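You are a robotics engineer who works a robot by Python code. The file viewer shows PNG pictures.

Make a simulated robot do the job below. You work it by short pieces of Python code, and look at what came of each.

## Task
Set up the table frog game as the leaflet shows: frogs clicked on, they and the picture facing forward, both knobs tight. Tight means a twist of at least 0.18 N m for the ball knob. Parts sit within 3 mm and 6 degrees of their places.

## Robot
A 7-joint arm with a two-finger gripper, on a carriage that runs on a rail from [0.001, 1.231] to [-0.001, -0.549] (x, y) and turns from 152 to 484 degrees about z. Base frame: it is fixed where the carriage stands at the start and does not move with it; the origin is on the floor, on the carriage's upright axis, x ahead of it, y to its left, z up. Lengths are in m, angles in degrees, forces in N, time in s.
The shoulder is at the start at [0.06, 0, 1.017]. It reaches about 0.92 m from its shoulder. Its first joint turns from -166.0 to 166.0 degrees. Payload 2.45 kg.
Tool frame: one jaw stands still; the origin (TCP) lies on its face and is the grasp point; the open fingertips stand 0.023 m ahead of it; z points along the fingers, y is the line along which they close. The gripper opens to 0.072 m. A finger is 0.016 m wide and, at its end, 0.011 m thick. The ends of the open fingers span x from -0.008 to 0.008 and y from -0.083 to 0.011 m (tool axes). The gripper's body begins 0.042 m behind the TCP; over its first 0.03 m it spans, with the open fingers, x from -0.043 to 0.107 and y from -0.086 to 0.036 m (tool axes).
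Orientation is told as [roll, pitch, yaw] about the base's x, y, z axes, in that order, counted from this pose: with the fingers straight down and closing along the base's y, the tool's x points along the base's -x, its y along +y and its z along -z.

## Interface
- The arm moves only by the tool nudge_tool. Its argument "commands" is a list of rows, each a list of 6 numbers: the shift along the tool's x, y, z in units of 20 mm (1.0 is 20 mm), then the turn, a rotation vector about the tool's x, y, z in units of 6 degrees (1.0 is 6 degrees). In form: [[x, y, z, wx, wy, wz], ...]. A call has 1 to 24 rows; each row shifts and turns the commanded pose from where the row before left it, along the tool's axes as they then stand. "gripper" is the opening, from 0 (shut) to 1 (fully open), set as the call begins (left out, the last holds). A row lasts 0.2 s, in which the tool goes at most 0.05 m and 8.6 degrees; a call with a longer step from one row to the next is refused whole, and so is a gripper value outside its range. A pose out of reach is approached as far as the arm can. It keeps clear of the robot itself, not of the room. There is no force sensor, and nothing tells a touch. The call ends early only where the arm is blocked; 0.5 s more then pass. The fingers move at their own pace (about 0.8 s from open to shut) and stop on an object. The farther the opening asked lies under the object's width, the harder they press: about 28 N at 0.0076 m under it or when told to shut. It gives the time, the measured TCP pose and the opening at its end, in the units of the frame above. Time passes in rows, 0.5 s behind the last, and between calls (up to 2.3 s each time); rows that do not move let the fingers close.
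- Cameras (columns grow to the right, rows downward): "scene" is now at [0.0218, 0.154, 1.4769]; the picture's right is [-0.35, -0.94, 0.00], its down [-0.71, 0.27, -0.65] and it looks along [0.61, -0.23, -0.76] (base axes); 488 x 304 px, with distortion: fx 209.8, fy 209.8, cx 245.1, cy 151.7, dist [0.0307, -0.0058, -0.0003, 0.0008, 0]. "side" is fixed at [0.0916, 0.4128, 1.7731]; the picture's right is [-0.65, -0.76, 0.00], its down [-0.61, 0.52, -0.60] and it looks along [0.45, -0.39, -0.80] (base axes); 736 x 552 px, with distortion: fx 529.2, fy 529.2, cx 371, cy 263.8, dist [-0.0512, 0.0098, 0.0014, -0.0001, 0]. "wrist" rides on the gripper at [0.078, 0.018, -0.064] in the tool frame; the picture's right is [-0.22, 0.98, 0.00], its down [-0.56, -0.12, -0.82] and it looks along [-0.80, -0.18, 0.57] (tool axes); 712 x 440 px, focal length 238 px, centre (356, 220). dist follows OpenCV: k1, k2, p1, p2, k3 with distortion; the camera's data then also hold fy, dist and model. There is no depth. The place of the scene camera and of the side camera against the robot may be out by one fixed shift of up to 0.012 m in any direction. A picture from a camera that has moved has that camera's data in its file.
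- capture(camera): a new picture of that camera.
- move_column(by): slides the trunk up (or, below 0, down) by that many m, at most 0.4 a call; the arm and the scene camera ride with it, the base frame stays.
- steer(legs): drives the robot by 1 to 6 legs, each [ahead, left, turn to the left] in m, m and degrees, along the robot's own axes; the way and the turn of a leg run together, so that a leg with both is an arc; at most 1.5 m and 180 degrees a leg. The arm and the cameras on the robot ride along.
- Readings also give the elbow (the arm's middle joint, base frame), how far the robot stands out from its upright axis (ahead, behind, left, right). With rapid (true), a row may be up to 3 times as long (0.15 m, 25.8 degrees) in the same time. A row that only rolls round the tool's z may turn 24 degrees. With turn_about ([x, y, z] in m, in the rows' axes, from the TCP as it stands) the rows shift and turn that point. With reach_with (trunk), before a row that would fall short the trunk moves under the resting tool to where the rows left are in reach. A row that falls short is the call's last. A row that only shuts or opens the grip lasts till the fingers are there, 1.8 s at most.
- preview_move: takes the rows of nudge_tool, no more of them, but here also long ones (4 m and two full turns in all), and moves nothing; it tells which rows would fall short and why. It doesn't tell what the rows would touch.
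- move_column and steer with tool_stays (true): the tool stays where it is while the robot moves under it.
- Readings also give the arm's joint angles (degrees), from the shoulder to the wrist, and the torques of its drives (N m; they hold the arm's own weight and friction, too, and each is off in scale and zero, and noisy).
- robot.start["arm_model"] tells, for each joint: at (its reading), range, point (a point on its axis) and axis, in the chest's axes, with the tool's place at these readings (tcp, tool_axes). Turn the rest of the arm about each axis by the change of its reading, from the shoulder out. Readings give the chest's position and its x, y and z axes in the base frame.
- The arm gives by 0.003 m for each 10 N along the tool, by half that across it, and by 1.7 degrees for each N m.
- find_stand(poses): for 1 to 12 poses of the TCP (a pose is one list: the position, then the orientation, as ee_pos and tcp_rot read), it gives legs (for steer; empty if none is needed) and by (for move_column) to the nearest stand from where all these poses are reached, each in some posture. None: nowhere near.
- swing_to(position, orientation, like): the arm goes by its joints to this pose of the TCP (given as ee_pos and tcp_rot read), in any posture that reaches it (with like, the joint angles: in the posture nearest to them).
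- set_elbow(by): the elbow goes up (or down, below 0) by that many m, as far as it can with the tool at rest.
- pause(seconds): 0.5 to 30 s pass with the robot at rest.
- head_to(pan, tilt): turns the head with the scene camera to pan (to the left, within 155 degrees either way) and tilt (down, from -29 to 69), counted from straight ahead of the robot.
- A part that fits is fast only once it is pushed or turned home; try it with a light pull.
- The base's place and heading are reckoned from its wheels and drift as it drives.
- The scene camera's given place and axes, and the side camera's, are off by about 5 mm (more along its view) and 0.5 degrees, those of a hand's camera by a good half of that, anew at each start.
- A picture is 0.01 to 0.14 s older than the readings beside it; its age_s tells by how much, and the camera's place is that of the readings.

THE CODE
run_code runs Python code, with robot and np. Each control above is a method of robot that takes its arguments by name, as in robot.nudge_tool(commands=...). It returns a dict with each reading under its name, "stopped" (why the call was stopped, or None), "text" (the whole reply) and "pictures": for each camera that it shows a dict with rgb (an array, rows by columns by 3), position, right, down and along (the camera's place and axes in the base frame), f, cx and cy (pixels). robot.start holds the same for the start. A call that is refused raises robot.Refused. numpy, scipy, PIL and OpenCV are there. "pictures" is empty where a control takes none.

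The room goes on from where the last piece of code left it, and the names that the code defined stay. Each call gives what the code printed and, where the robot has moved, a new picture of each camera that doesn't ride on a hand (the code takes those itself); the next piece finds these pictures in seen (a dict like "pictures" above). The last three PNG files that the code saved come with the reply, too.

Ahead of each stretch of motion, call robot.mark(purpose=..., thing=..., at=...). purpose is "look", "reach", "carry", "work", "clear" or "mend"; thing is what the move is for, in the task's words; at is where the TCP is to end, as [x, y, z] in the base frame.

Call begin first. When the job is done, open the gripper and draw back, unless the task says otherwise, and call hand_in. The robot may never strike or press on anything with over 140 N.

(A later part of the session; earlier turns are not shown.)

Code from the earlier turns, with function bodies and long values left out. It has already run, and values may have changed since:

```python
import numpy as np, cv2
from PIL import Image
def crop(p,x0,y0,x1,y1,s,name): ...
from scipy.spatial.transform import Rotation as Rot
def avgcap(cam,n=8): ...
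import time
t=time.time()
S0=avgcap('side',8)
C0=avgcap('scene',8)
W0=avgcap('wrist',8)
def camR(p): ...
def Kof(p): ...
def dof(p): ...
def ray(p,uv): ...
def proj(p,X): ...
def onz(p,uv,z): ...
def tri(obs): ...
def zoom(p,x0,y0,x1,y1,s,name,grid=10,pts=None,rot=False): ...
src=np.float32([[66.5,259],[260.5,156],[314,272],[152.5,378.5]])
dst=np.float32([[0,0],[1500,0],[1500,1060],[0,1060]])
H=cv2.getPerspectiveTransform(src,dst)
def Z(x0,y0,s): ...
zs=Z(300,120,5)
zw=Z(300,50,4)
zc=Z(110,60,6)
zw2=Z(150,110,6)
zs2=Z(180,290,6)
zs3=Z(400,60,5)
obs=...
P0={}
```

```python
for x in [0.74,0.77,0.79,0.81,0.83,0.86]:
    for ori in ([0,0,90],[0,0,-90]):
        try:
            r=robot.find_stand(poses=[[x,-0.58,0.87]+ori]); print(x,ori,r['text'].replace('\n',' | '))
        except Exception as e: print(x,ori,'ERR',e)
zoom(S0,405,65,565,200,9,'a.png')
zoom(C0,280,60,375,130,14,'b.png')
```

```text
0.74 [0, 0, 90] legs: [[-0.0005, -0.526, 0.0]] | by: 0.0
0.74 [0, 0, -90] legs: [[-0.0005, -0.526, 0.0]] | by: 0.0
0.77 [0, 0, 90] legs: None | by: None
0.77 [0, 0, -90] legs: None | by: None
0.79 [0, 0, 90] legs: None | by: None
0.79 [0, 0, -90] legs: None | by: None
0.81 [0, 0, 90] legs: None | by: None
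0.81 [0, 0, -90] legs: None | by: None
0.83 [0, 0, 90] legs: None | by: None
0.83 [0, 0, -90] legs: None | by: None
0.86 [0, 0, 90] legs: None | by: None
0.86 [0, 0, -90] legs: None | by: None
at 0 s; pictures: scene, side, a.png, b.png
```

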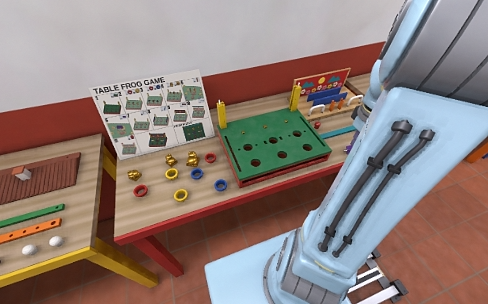

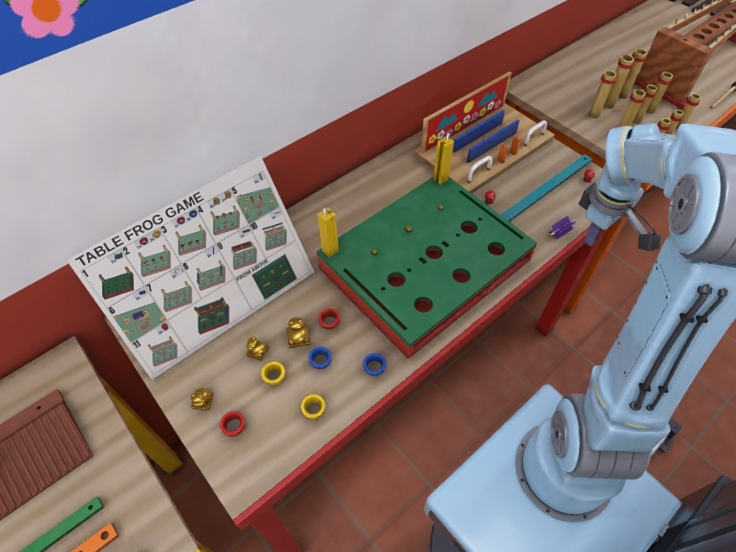

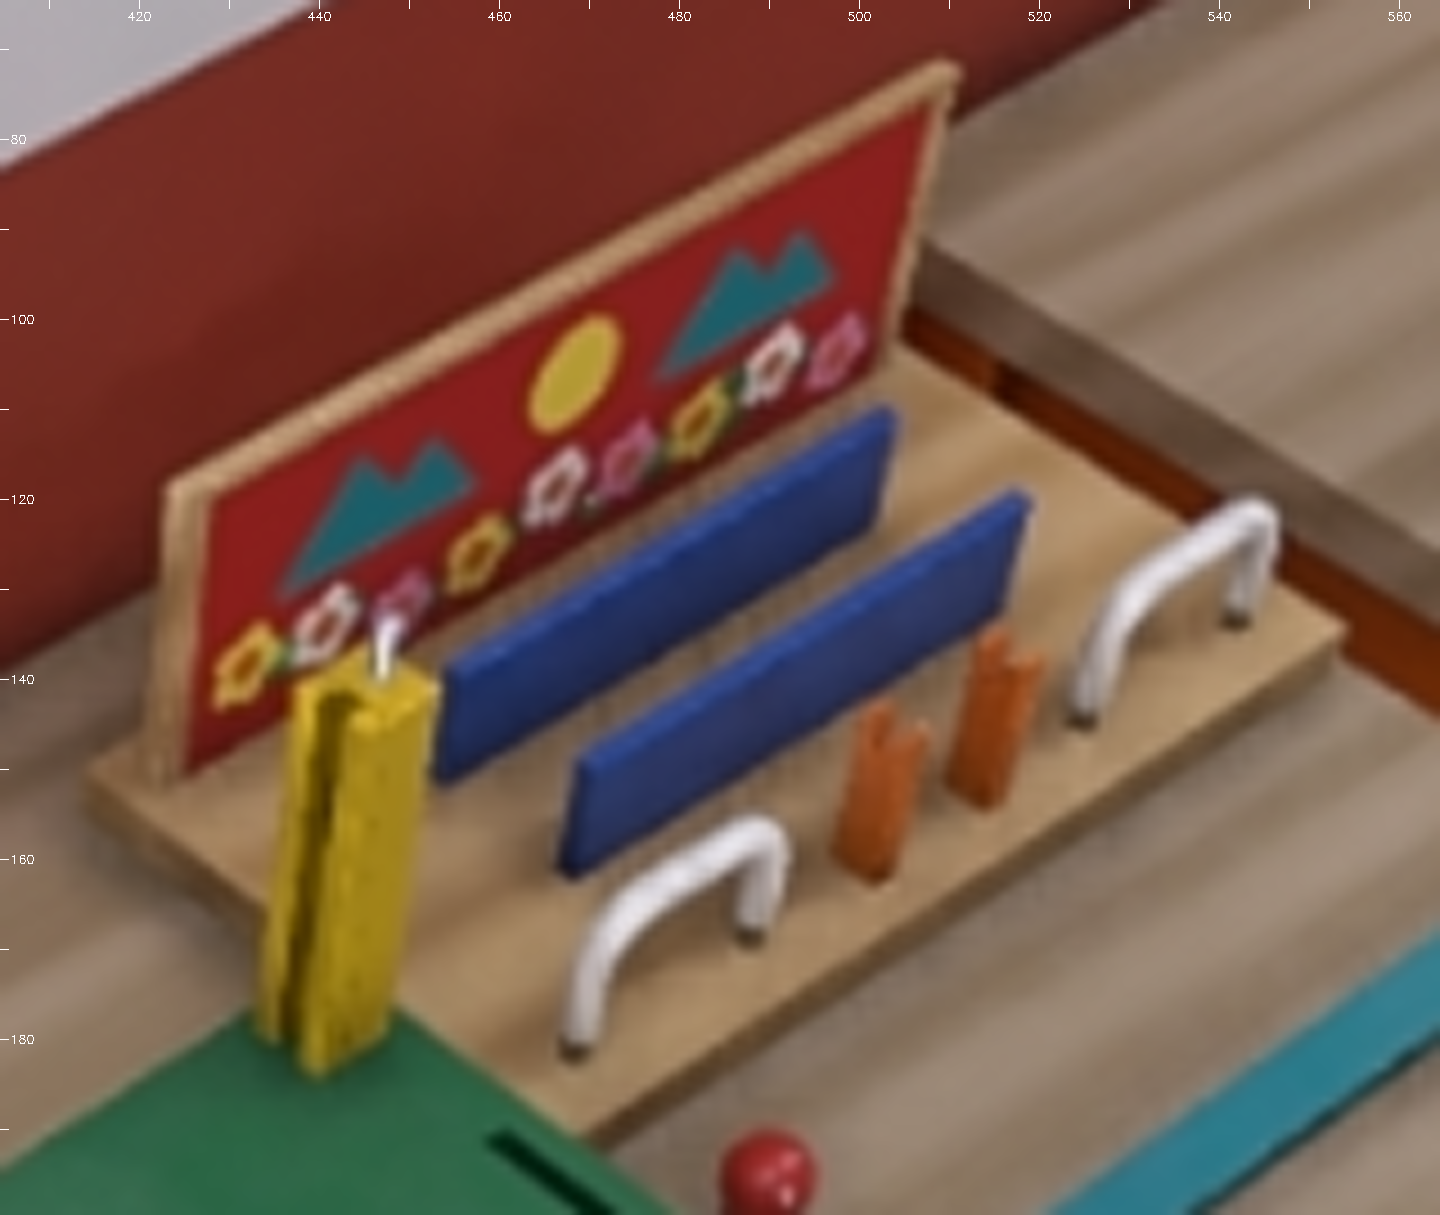

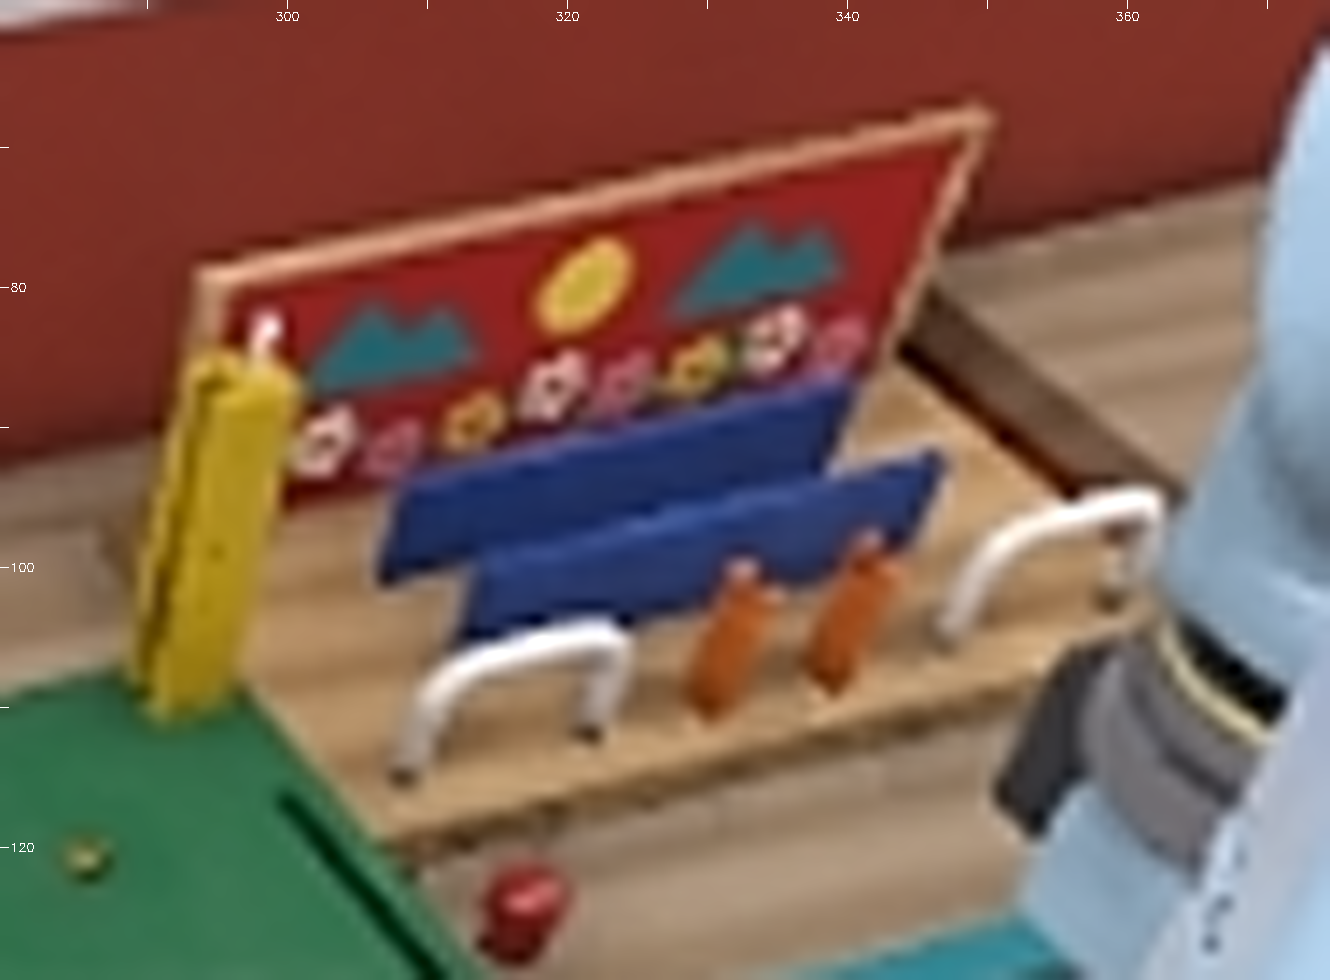

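```python
from scipy.optimize import least_squares
zs4=Z(405,65,9); zc4=Z(280,60,14)
obs['wall1L']=[zs4(586,760),zw2(988,836),zc4(473,562)]
obs['wall1R']=[zs4(1022,494),zw2(584,873),zc4(943,455)]
obs['wall2L']=[zs4(450,665),zw2(1024,884),zc4(400,488)]
obs['wall2R']=[zs4(890,410),zw2(648,920),zc4(857,380)]
obs['picTR']=[zs4(955,66),zw2(549,1098),zc4(990,112)]
obs['picTL']=[zs4(175,490),zw2(1189,1048),zc4(200,272)]
obs['fl1']=[zs4(248,668),zw2(1124,903),None]
obs['fl2']=[zs4(325,625),zw2(1061,903),zc4(326,440)]
obs['fl8']=[zs4(773,363),zw2(698,942),zc4(775,337)]
obs['hoopB2']=[zs4(1238,620),zw2(445,757),zc4(1108,600)]
obs['rackFL']=[None,zw2(1110,630),None]; del obs['rackFL']
def adj(p,d):
    q=dict(p); R=Rot.from_rotvec(d[3:6]).as_matrix()
    q['position']=np.array(p['position'])+d[:3]
    for k in ['right','down','along']: q[k]=R@np.array(p[k])
    return q
keys=list(obs); cams=[S0,W0,C0]
X0=np.array([tri([(p,u) for p,u in zip(cams,obs[k]) if u is not None])[0] for k in keys])
top=['FL','FM','FR','ML','MM','MR','cFL','cFR','h1','h2','h3','h4','s1','s2']
groups=[top,['hoopA1','hoopA2','hoopB1','hoopB2'],['blue1','blue2','red1'],['knob1','knob2'],['wall1L','wall1R','wall2L','wall2R'],['picTR','picTL'],['fl1','fl2','fl8'],['studL','studR']]
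def res(v):
    cs=[adj(c,v[6*i:6*i+6]) for i,c in enumerate(cams)]; X=v[18:].reshape(-1,3); r=[]
    for j,c in enumerate(cs):
        idx=[i for i,k in enumerate(keys) if obs[k][j] is not None]
        r+=list(((proj(c,X[idx])-np.array([obs[keys[i]][j] for i in idx]))/0.4).ravel())
    for g in groups:
        z=X[[keys.index(k) for k in g],2]; r+=list((z-z.mean())/0.0003)
    for j,(sp,sr) in enumerate([(0.009,0.5),(0.003,0.35),(0.009,0.5)]):
        r+=list(v[6*j:6*j+3]/sp)+list(v[6*j+3:6*j+6]/np.radians(sr))
    return np.array(r)
s=least_squares(res,np.r_[np.zeros(18),X0.ravel()],loss='soft_l1',x_scale=0.001)
print(s.cost); 
for j in range(3): print(s.x[6*j:6*j+3].round(4),np.degrees(s.x[6*j+3:6*j+6]).round(2))
P1=dict(zip(keys,s.x[18:].reshape(-1,3)))
for k in keys: print(k,P1[k].round(4))
S1=adj(S0,s.x[:6]); W1=adj(W0,s.x[6:12]); C1=adj(C0,s.x[12:18])
```

```text
16.699610029842844
[-0.0037  0.0004 -0.0037] [ 0.03  0.12 -0.12]
[0.0009 0.     0.0001] [-0.03 -0.28 -0.09]
[-0.0053 -0.0006  0.0025] [0.05 0.21 0.06]
FL [ 0.4669 -0.0564  0.8293]
FM [ 0.4666 -0.1714  0.8293]
FR [ 0.4667 -0.2866  0.8293]
ML [ 0.5518 -0.0567  0.8293]
MM [ 0.5513 -0.1716  0.8293]
MR [ 0.5518 -0.2864  0.8293]
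cFL [0.418  0.0272 0.8293]
cFR [ 0.416  -0.3701  0.8293]
h1 [ 0.5523 -0.0191  0.8293]
h2 [ 0.5522 -0.095   0.8293]
h3 [ 0.5517 -0.2488  0.8293]
h4 [ 0.5519 -0.3249  0.8293]
s1 [ 0.5517 -0.136   0.8293]
s2 [ 0.5516 -0.2076  0.8293]
p1 [ 0.6367 -0.0672  0.8354]
p2 [ 0.6372 -0.1722  0.8348]
studL [0.7051 0.0083 0.9756]
studR [ 0.7047 -0.3499  0.9756]
bFL [0.4173 0.0266 0.764 ]
blue1 [0.4493 0.0943 0.7785]
blue2 [0.5341 0.1689 0.7783]
red1 [0.5949 0.098  0.7784]
knob1 [ 0.6129 -0.4439  0.7801]
knob2 [ 0.4921 -0.7096  0.7801]
barR [ 0.5421 -0.7656  0.7697]
hoopA1 [ 0.6844 -0.4395  0.7819]
hoopA2 [ 0.6823 -0.5151  0.7819]
hoopB1 [ 0.6814 -0.6695  0.7819]
sun [ 0.8436 -0.5949  0.8547]
axL [ 0.4307 -0.4614  0.7756]
axR [ 0.4194 -0.5462  0.7795]
wall1L [ 0.7432 -0.4937  0.8211]
wall1R [ 0.738  -0.6951  0.821 ]
wall2L [ 0.7964 -0.4949  0.821 ]
wall2R [ 0.7927 -0.6952  0.821 ]
picTR [ 0.8452 -0.767   0.8899]
picTL [ 0.8517 -0.4251  0.8899]
fl1 [ 0.8453 -0.459   0.8102]
fl2 [ 0.8435 -0.4917  0.8102]
fl8 [ 0.8424 -0.698   0.8102]
hoopB2 [ 0.6803 -0.7429  0.782 ]
at 0 s; pictures: none, as the robot has not moved
```

```python
def ortho(p,z,x0,x1,y0,y1,res=0.0003,name=None,grid=0.01,draw=None):
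    # image: up = +x, left = +y
    xs=np.arange(x1,x0,-res); ys=np.arange(y1,y0,-res)
    YY,XX=np.meshgrid(ys,xs)
    Pw=np.stack([XX,YY,np.full_like(XX,z)],-1).reshape(-1,3)
    c=(Pw-np.array(p['position']))@camR(p).T
    a=c[:,0]/c[:,2]; b=c[:,1]/c[:,2]; k=dof(p); r2=a*a+b*b; f=1+k[0]*r2+k[1]*r2**2+k[4]*r2**3
    u=(a*f+2*k[2]*a*b+k[3]*(r2+2*a*a))*p['f']+p['cx']; v=(b*f+k[2]*(r2+2*b*b)+2*k[3]*a*b)*p.get('fy',p['f'])+p['cy']
    u[c[:,2]<=0]=-99
    im=cv2.remap(p['rgb'],u.reshape(XX.shape).astype(np.float32),v.reshape(XX.shape).astype(np.float32),cv2.INTER_CUBIC)
    if name:
        o=im.copy()
        if grid:
            for x in np.arange(np.ceil(x0/grid),x1/grid):
                Y=int(round((x1-x*grid)/res)); cv2.line(o,(0,Y),(8,Y),(255,255,255),1)
                if x%2==0: cv2.putText(o,'%.3f'%(x*grid),(10,Y+4),0,.4,(255,255,255),1)
            for y in np.arange(np.ceil(y0/grid),y1/grid):
                X=int(round((y1-y*grid)/res)); cv2.line(o,(X,0),(X,8),(255,255,255),1)
                if y%2==0: cv2.putText(o,'%.3f'%(y*grid),(X-20,20),0,.4,(255,255,255),1)
        if draw is not None:
            for q in draw: cv2.circle(o,(int(round((y1-q[1])/res)),int(round((x1-q[0])/res))),1,(0,255,255),-1)
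        Image.fromarray(o).save(name)
    return im
ortho(S1,0.7784,0.40,0.70,0.03,0.45,0.0003,'a.png')
ortho(S1,0.8293,0.40,0.74,-0.39,0.05,0.0003,'b.png')
zoom(S0,570,110,700,270,7,'c.png')
```

```text
at 0 s; pictures: a.png, b.png, c.png
```

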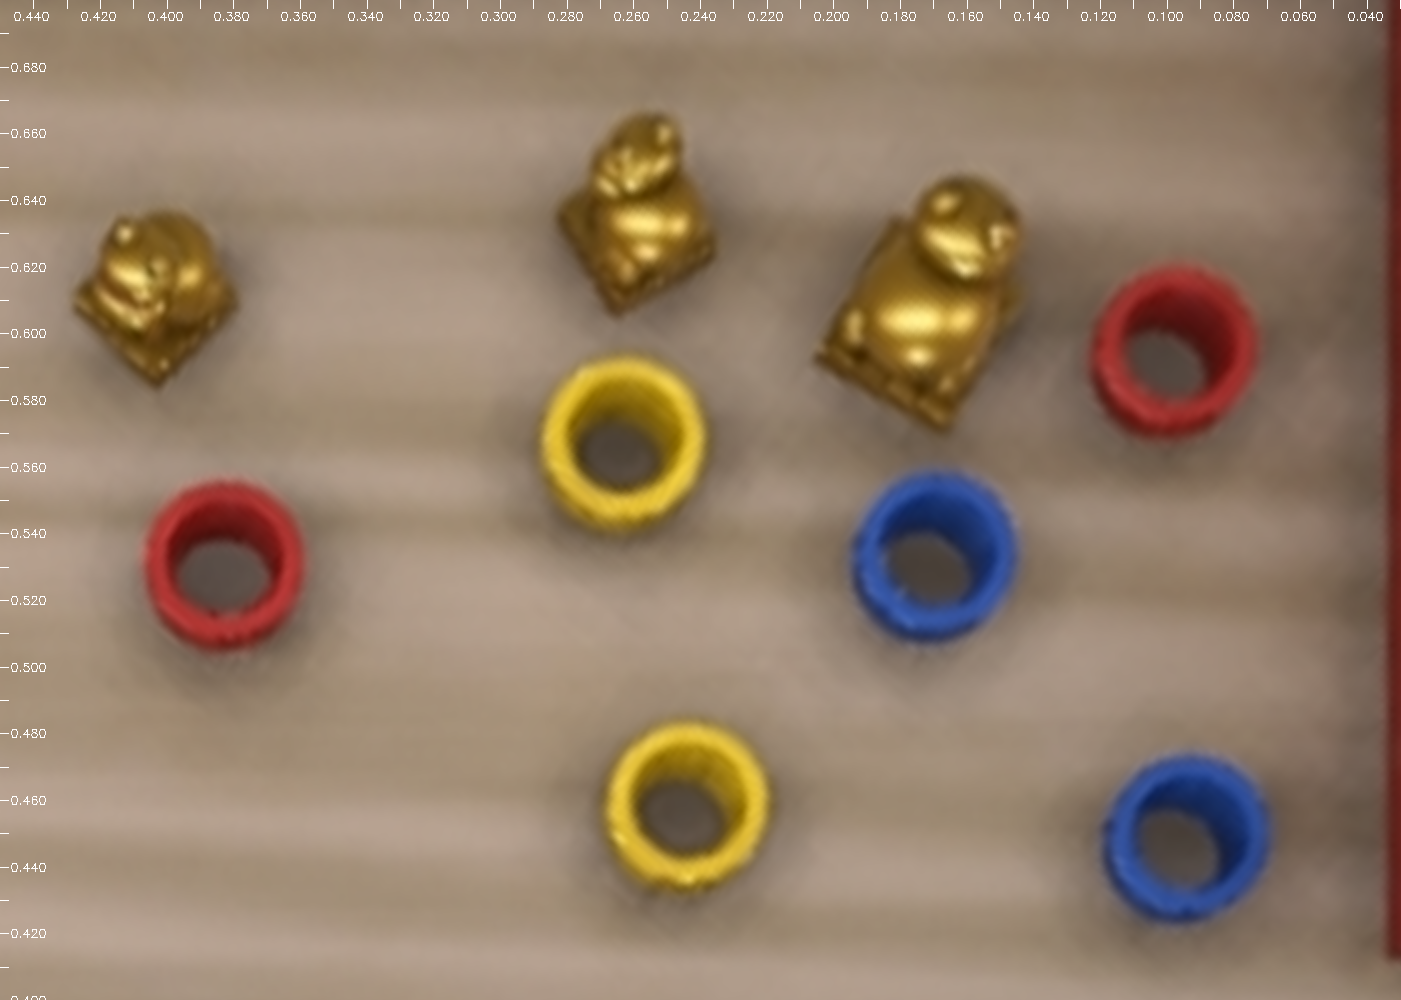

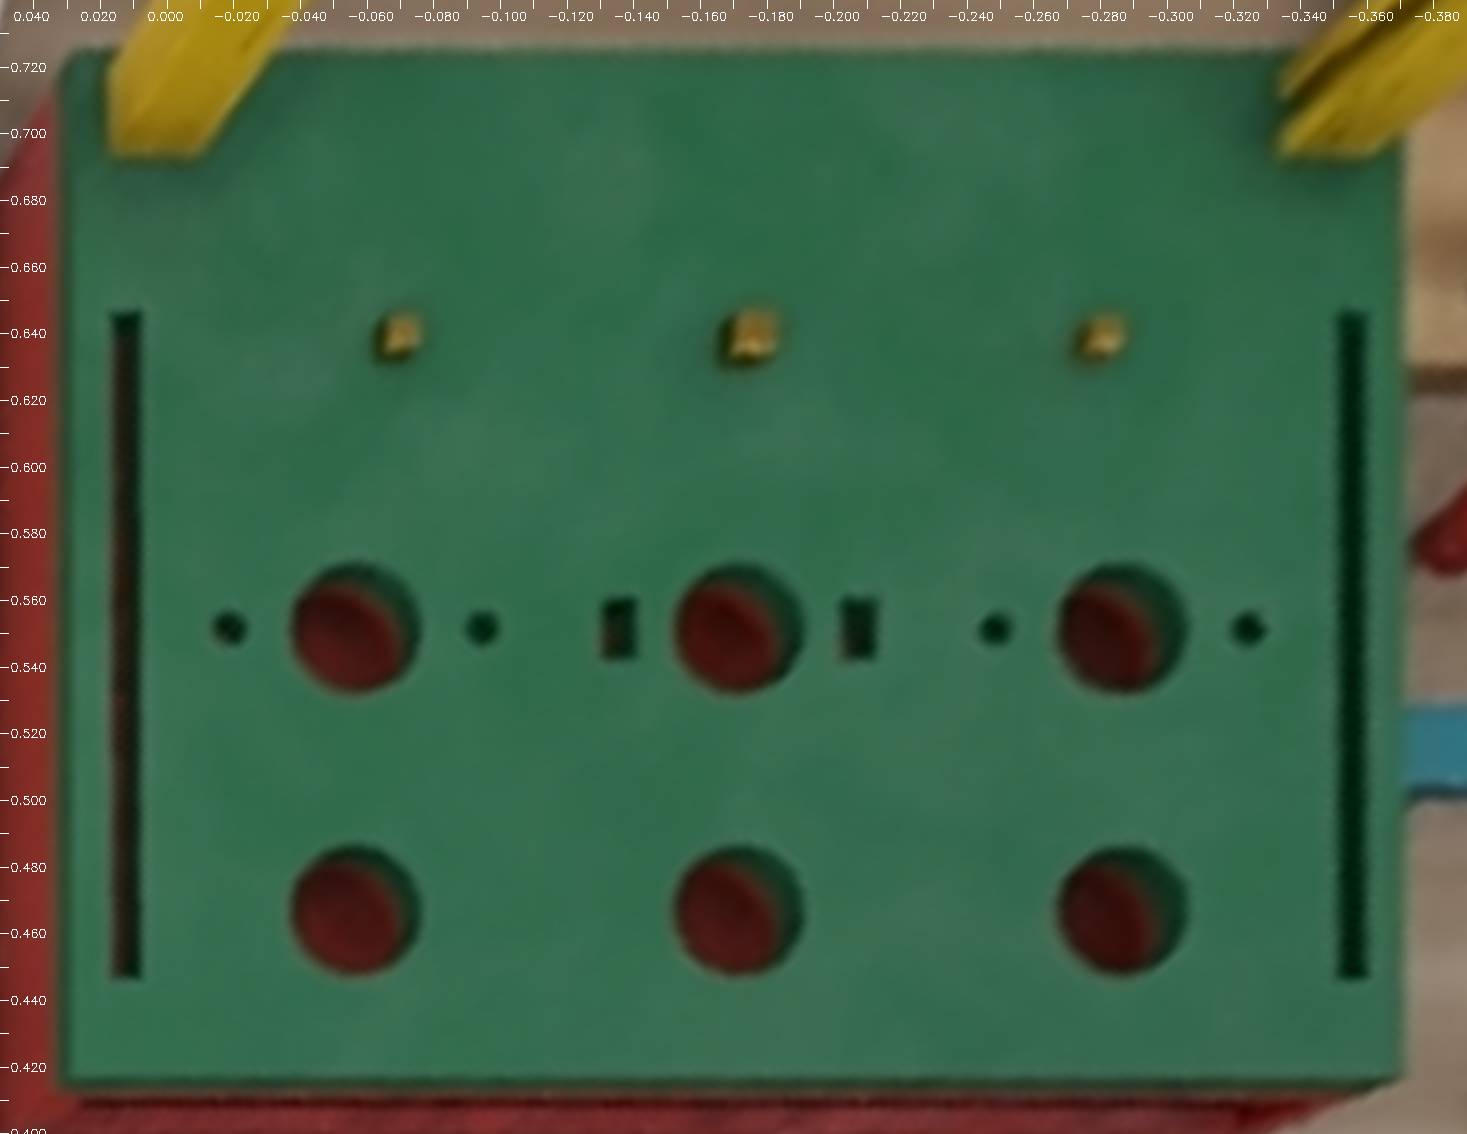

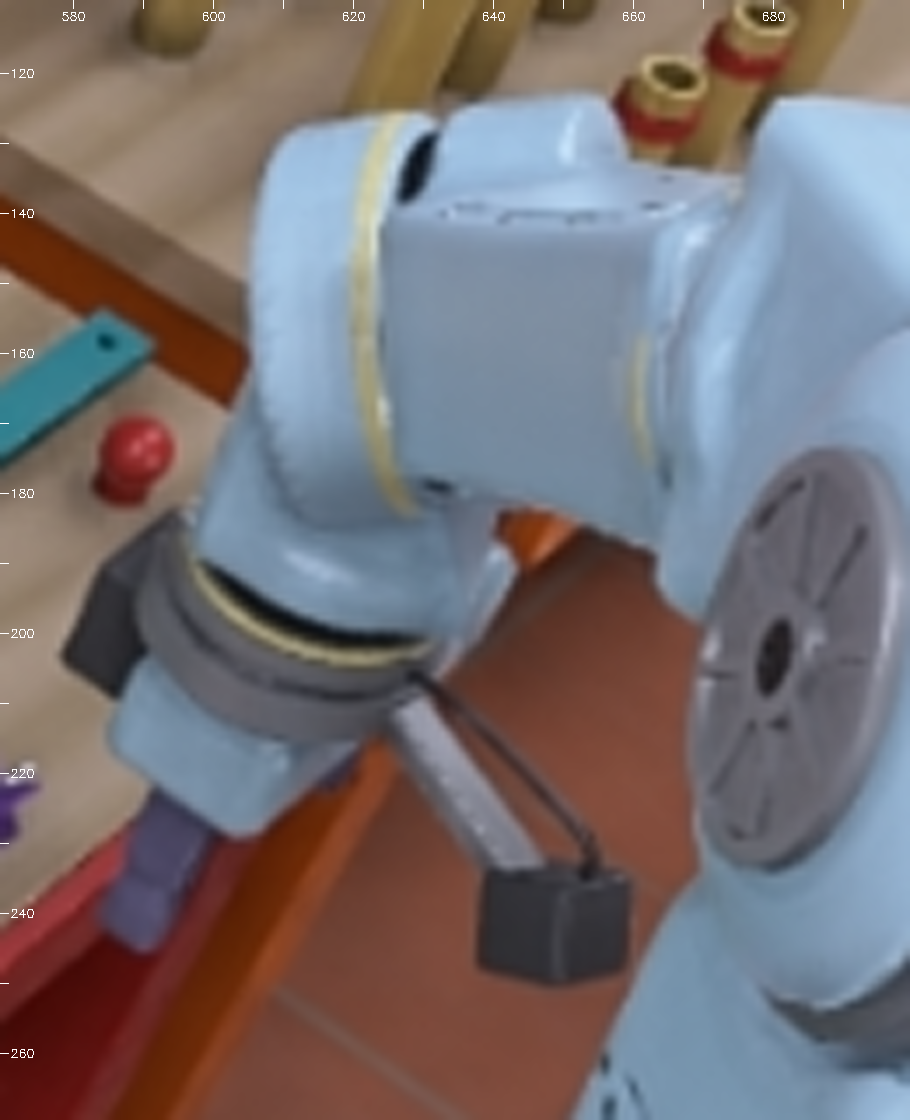

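```python
R0=np.diag([-1.,1,-1])
def Rof(rpy): return Rot.from_euler('xyz',rpy,degrees=True).as_matrix()@R0
def rpyof(R): return Rot.from_matrix(R@R0.T).as_euler('xyz',degrees=True)
st=robot.start
Rt=Rof(st['tcp_rot']); pt=np.array(st['ee_pos'])
print(Rt.round(4))
print('cam in tool',Rt.T@(W0['position']-pt), (camR(W0)@Rt).round(4))
camT=dict(W0); camT['position']=Rt.T@(W0['position']-pt)
for k in ['right','down','along']: camT[k]=Rt.T@W0[k]
g=0.0718
pts=[]
for y in (0,0.011,-g,-g-0.011):
    for x in (0.008,-0.008):
        for z in np.arange(0.023,-0.03,-0.002): pts.append([x,y,z])
pts=np.array(pts); uv=proj(camT,pts)
im=dict(W0); im['rgb']=np.clip((W0['rgb']/255.)**0.6*255,0,255).astype(np.uint8)
zoom(im,330,140,420,300,7,'a.png',pts=uv)
zoom(im,140,165,250,310,7,'b.png',pts=uv)
```

```text
[[-1.      0.0017 -0.0017]
 [ 0.0017  1.     -0.0017]
 [ 0.0017 -0.0017 -1.    ]]
cam in tool [ 0.07834462  0.01724938 -0.06539357] [[-0.2179  0.976  -0.0038]
 [-0.558  -0.1277 -0.8201]
 [-0.8008 -0.1765  0.5723]]
at 0 s; pictures: a.png, b.png
```

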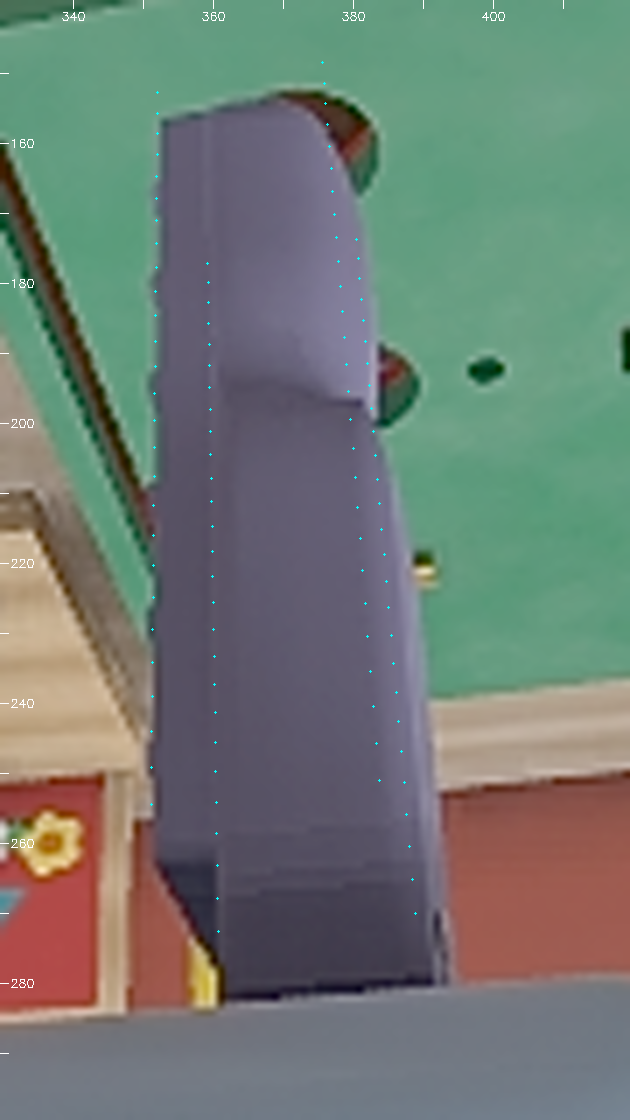

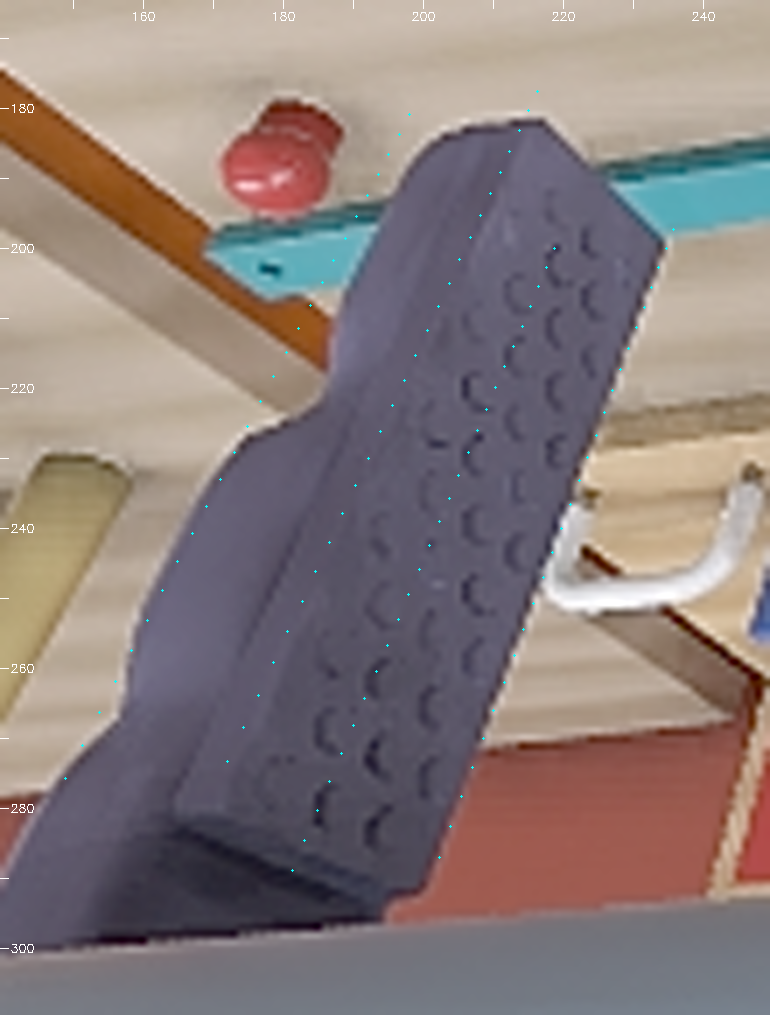

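```python
from scipy.spatial.transform import Slerp
from scipy.interpolate import PchipInterpolator
class St: pass
G=St(); G.p=np.array([0.2799,-0.2708,1.0640]); G.R=R0.copy(); G.log=[]; G.views=[]
camOff=np.array([0.0786,0.0174,-0.0643]); camRot=camR(W0)@R0   # rows: right, down, along in tool axes
def rows_from(poses,p=None,R=None):
    p=G.p.copy() if p is None else p; R=G.R.copy() if R is None else R; rows=[]
    for q,Q in poses:
        d=R.T@(q-p); w=Rot.from_matrix(R.T@Q).as_rotvec()
        rows.append([float(a) for a in np.r_[d/0.02,np.degrees(w)/6]]); p,R=q,Q
    return rows
def plan(wps,v=0.042,w=7.8,blend=0.03,ramp=2.0,p0=None,Rs=None):
    # wps: list of (pos,rpy or R); straight legs with rounded corners, eased at both ends
    P=[G.p.copy() if p0 is None else p0]; Q=[G.R.copy() if Rs is None else Rs]
    for a,b in wps:
        P.append(np.array(a,float)); Q.append(Q[-1] if b is None else (np.array(b) if np.ndim(b)==2 else Rof(b)))
    L=[max(np.linalg.norm(P[i+1]-P[i])/v,np.degrees(Rot.from_matrix(Q[i].T@Q[i+1]).magnitude())/w,1e-6) for i in range(len(P)-1)]
    T=np.r_[0,np.cumsum(L)]; sl=Slerp(T,Rot.from_matrix(np.array(Q))); P=np.array(P)
    def pos(t):
        for i in range(1,len(P)-1):
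            l0=np.linalg.norm(P[i]-P[i-1]); l1=np.linalg.norm(P[i+1]-P[i])
            b0=L[i-1]*min(0.5,blend/max(l0,1e-6)); b1=L[i]*min(0.5,blend/max(l1,1e-6))
            if T[i]-b0<t<T[i]+b1:
                u=0.5*(t-T[i]+b0)/b0 if t<T[i] else 0.5+0.5*(t-T[i])/b1
                A=P[i]+(P[i-1]-P[i])*b0/L[i-1]; B=P[i]+(P[i+1]-P[i])*b1/L[i]
                return (1-u)**2*A+2*u*(1-u)*P[i]+u*u*B
        return np.array([np.interp(t,T,P[:,k]) for k in range(3)])
    n=max(int(np.ceil(T[-1]+ramp)),1)
    while True:
        sp=np.minimum(1,np.minimum(np.arange(n)+0.7,np.arange(n)[::-1]+0.7)/(ramp+0.7)) if ramp>0 else np.ones(n)
        ts=np.minimum(np.cumsum(sp)/sp.sum()*T[-1],T[-1])
        poses=[(pos(t),sl(t).as_matrix()) for t in ts]
        r=np.array(rows_from(poses,P[0],Q[0]))
        if np.linalg.norm(r[:,:3],axis=1).max()*0.02<=0.0495 and np.linalg.norm(r[:,3:],axis=1).max()*6<=8.5: return poses
        n+=1
def report(r):
    G.r=r; G.log.append((G.p.copy(),G.R.copy(),{k:v for k,v in r.items() if k!='pictures'}))
    print('t',r['clock'],'cmd',G.p.round(4),rpyof(G.R).round(1),'ee',r['ee_pos'],r['tcp_rot'],'d(mm)',((np.array(r['ee_pos'])-G.p)*1000).round(1),'grip',r['grip_width'],'stop',r['stopped'])
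    print('   q',r['joint angles'],'tau',r['joint torques'],'chest z',r['chest position'][2])
def run(poses,grip=None,**kw):
    for i in range(0,len(poses),24):
        part=poses[i:i+24]; a=dict(commands=rows_from(part),**kw)
        if grip is not None and i==0: a['gripper']=float(np.clip(grip/0.072,0,1))
        r=robot.nudge_tool(**a); G.p,G.R=part[-1][0].copy(),part[-1][1].copy(); report(r)
        if r['stopped'] or 'short' in r['text']: print(r['text']); break
    return r
def go(wps,grip=None,**kw): return run(plan(wps,**kw),grip)
def prev(wps,**kw):
    ps=plan(wps,**kw); 
    if len(ps)>24: ps=[ps[i] for i in np.linspace(0,len(ps)-1,24).round().astype(int)]
    r=robot.preview_move(commands=rows_from(ps)); print(len(ps),r['text']); return r
def setgrip(g): return run([(G.p.copy(),G.R.copy())],g)
def toolpose(p):
    R=camR(p).T@camRot; U,_,V=np.linalg.svd(R); R=U@V
    return np.array(p['position'])-R@camOff,R
def look(n=3):
    p=avgcap('wrist',n); p['cmd']=(G.p.copy(),G.R.copy()); p['grip']=G.r['grip_width']; p['ee']=(np.array(G.r['ee_pos']),Rof(G.r['tcp_rot'])); G.views.append(p)
    t,R=toolpose(p); print('view',len(G.views)-1,'tool by cam',t.round(4),rpyof(R).round(2),'d(mm)',((t-G.p)*1000).round(1)); return p
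W0['cmd']=(G.p.copy(),G.R.copy()); W0['grip']=0.0718; W0['ee']=(pt,Rt); G.views.append(W0)
prev([([0.38,-0.02,0.96],[0,0,0]),([0.46,0.272,0.85],[0,0,0])])
robot.mark(purpose='reach',thing='yellow ring',at=[0.46,0.272,0.795])
r=go([([0.385,-0.03,0.96],[0,0,0])],grip=0.060)
print(r['text'])
V=look(); zoom(V,0,0,712,440,2,'a.png',grid=20)
```

```text
17 every row is in reach
t 2.2 cmd [ 0.385 -0.03   0.96 ] [0. 0. 0.] ee [0.3853, -0.0287, 0.9597] [-0.1, 0.1, -0.1] d(mm) [ 0.3  1.3 -0.3] grip 0.06 stop None
   q [11.9, 13.5, 7.7, 136.5, -12.6, 35.0, -10.2] tau [-0.15, -12.56, -0.17, -5.43, 0.0, -0.1, 0.0] chest z 1.0173
clock: 2.2
ee_pos: [0.3853, -0.0287, 0.9597]
tcp_rot: [-0.1, 0.1, -0.1]
grip_width: 0.06
joint angles: [11.9, 13.5, 7.7, 136.5, -12.6, 35.0, -10.2]
joint torques: [-0.15, -12.56, -0.17, -5.43, 0.0, -0.1, 0.0]
elbow: [0.1892, -0.0212, 1.4012]
joints allow a turn about the tool's z of: [340.0, -210.0]
trunk travel left (down, up): [-0.5, 0.09]
robot x, y, heading: [0.0005, -0.0001, -0.2]
stands out: [0.437, 0.228, 1.441, 0.759]
chest position: [-0.0006, 0.0001, 1.0173]
chest axes: [[1.0, 0.0, 0.0002], [0.0, 1.0, 0.0], [-0.0002, 0.0, 1.0]]
head pan, tilt: [-20.5, 49.6]
view 1 tool by cam [ 0.385  -0.0292  0.9603] [-0.01  0.12  0.06] d(mm) [-0.   0.8  0.3]
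at 2 s; pictures: scene, side, a.png
```

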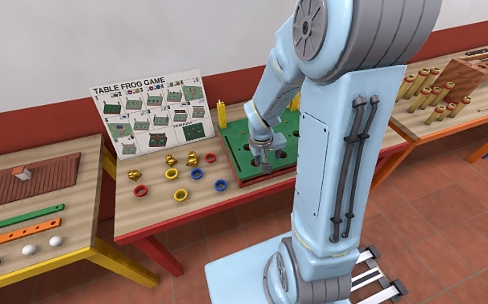

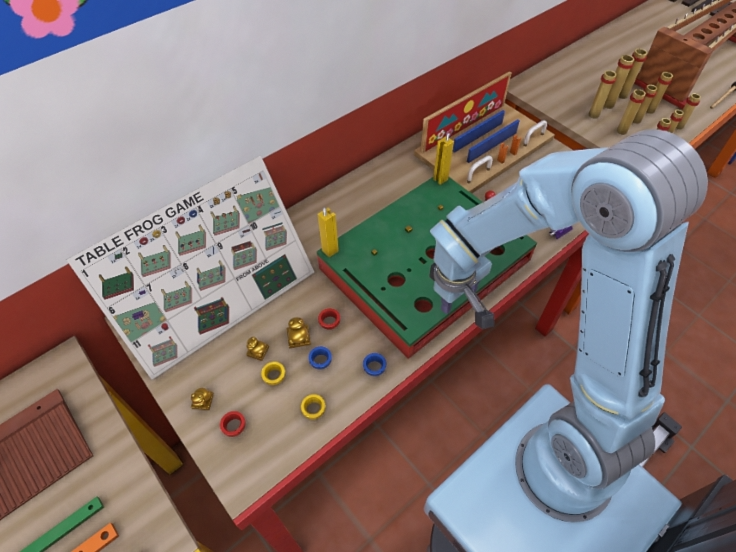

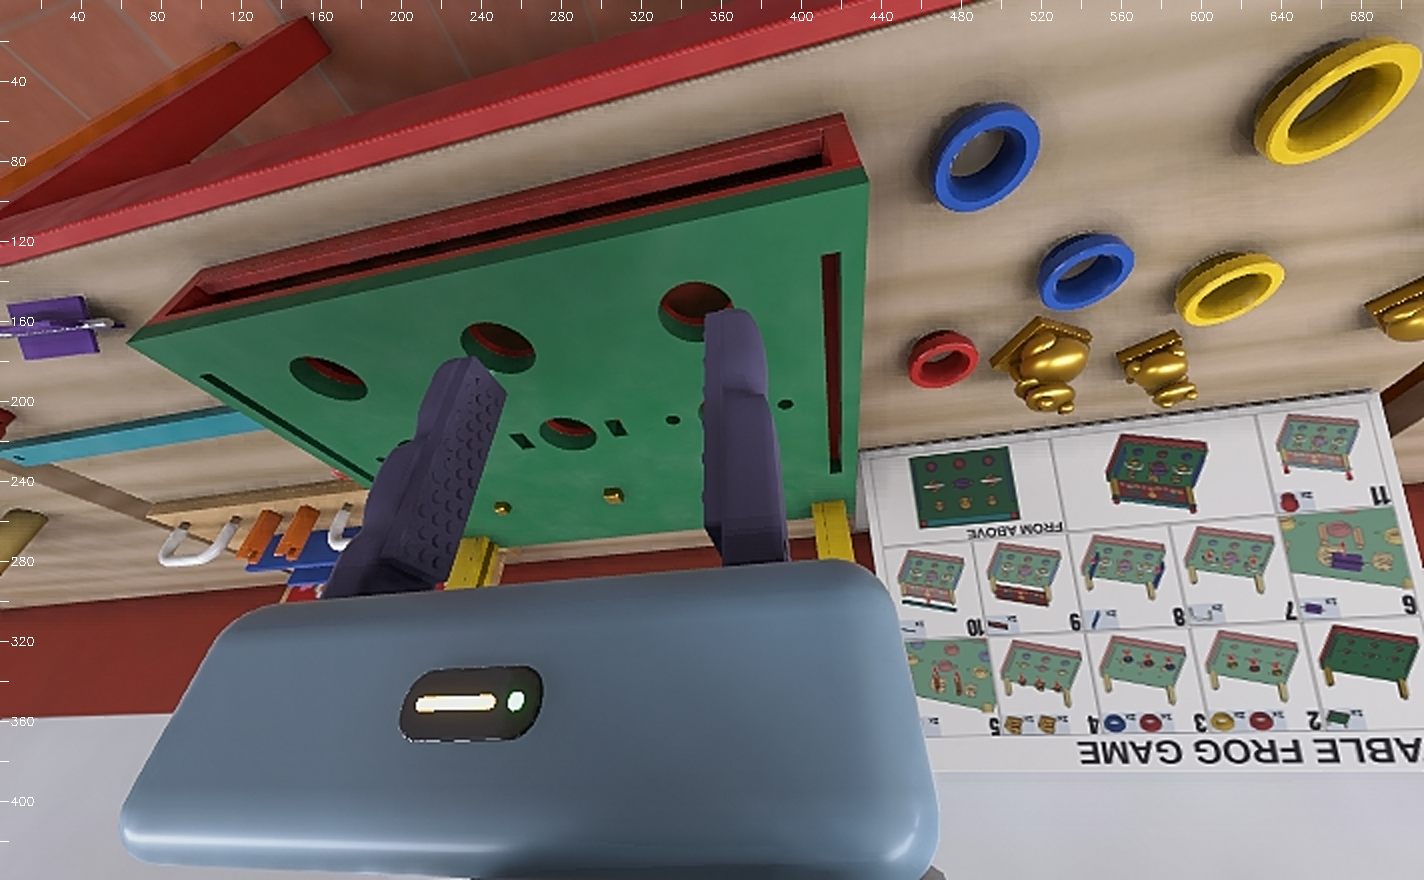

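```python
r=go([([0.46,0.273,0.87],[0,0,0]),([0.46,0.273,0.835],[0,0,0])])
V=look(); zoom(V,0,0,712,440,2,'a.png',grid=20)
zoom(V,200,30,420,230,6,'b.png')
zoom(V,430,180,712,440,4,'c.png',rot=True,grid=0)
```

```text
t 4.9 cmd [0.46  0.273 0.835] [0. 0. 0.] ee [0.4603, 0.272, 0.8343] [-0.1, 0.1, -0.1] d(mm) [ 0.3 -1.  -0.7] grip 0.06 stop None
   q [-30.9, 43.0, 4.5, 110.4, -14.8, 31.1, 32.5] tau [-0.14, -22.57, 0.0, -4.41, 0.03, 0.05, 0.07] chest z 1.0173
view 2 tool by cam [0.4593 0.2735 0.8344] [-0.14  0.1   0.04] d(mm) [-0.7  0.5 -0.6]
at 5 s; pictures: scene, side, a.png, b.png, c.png
```

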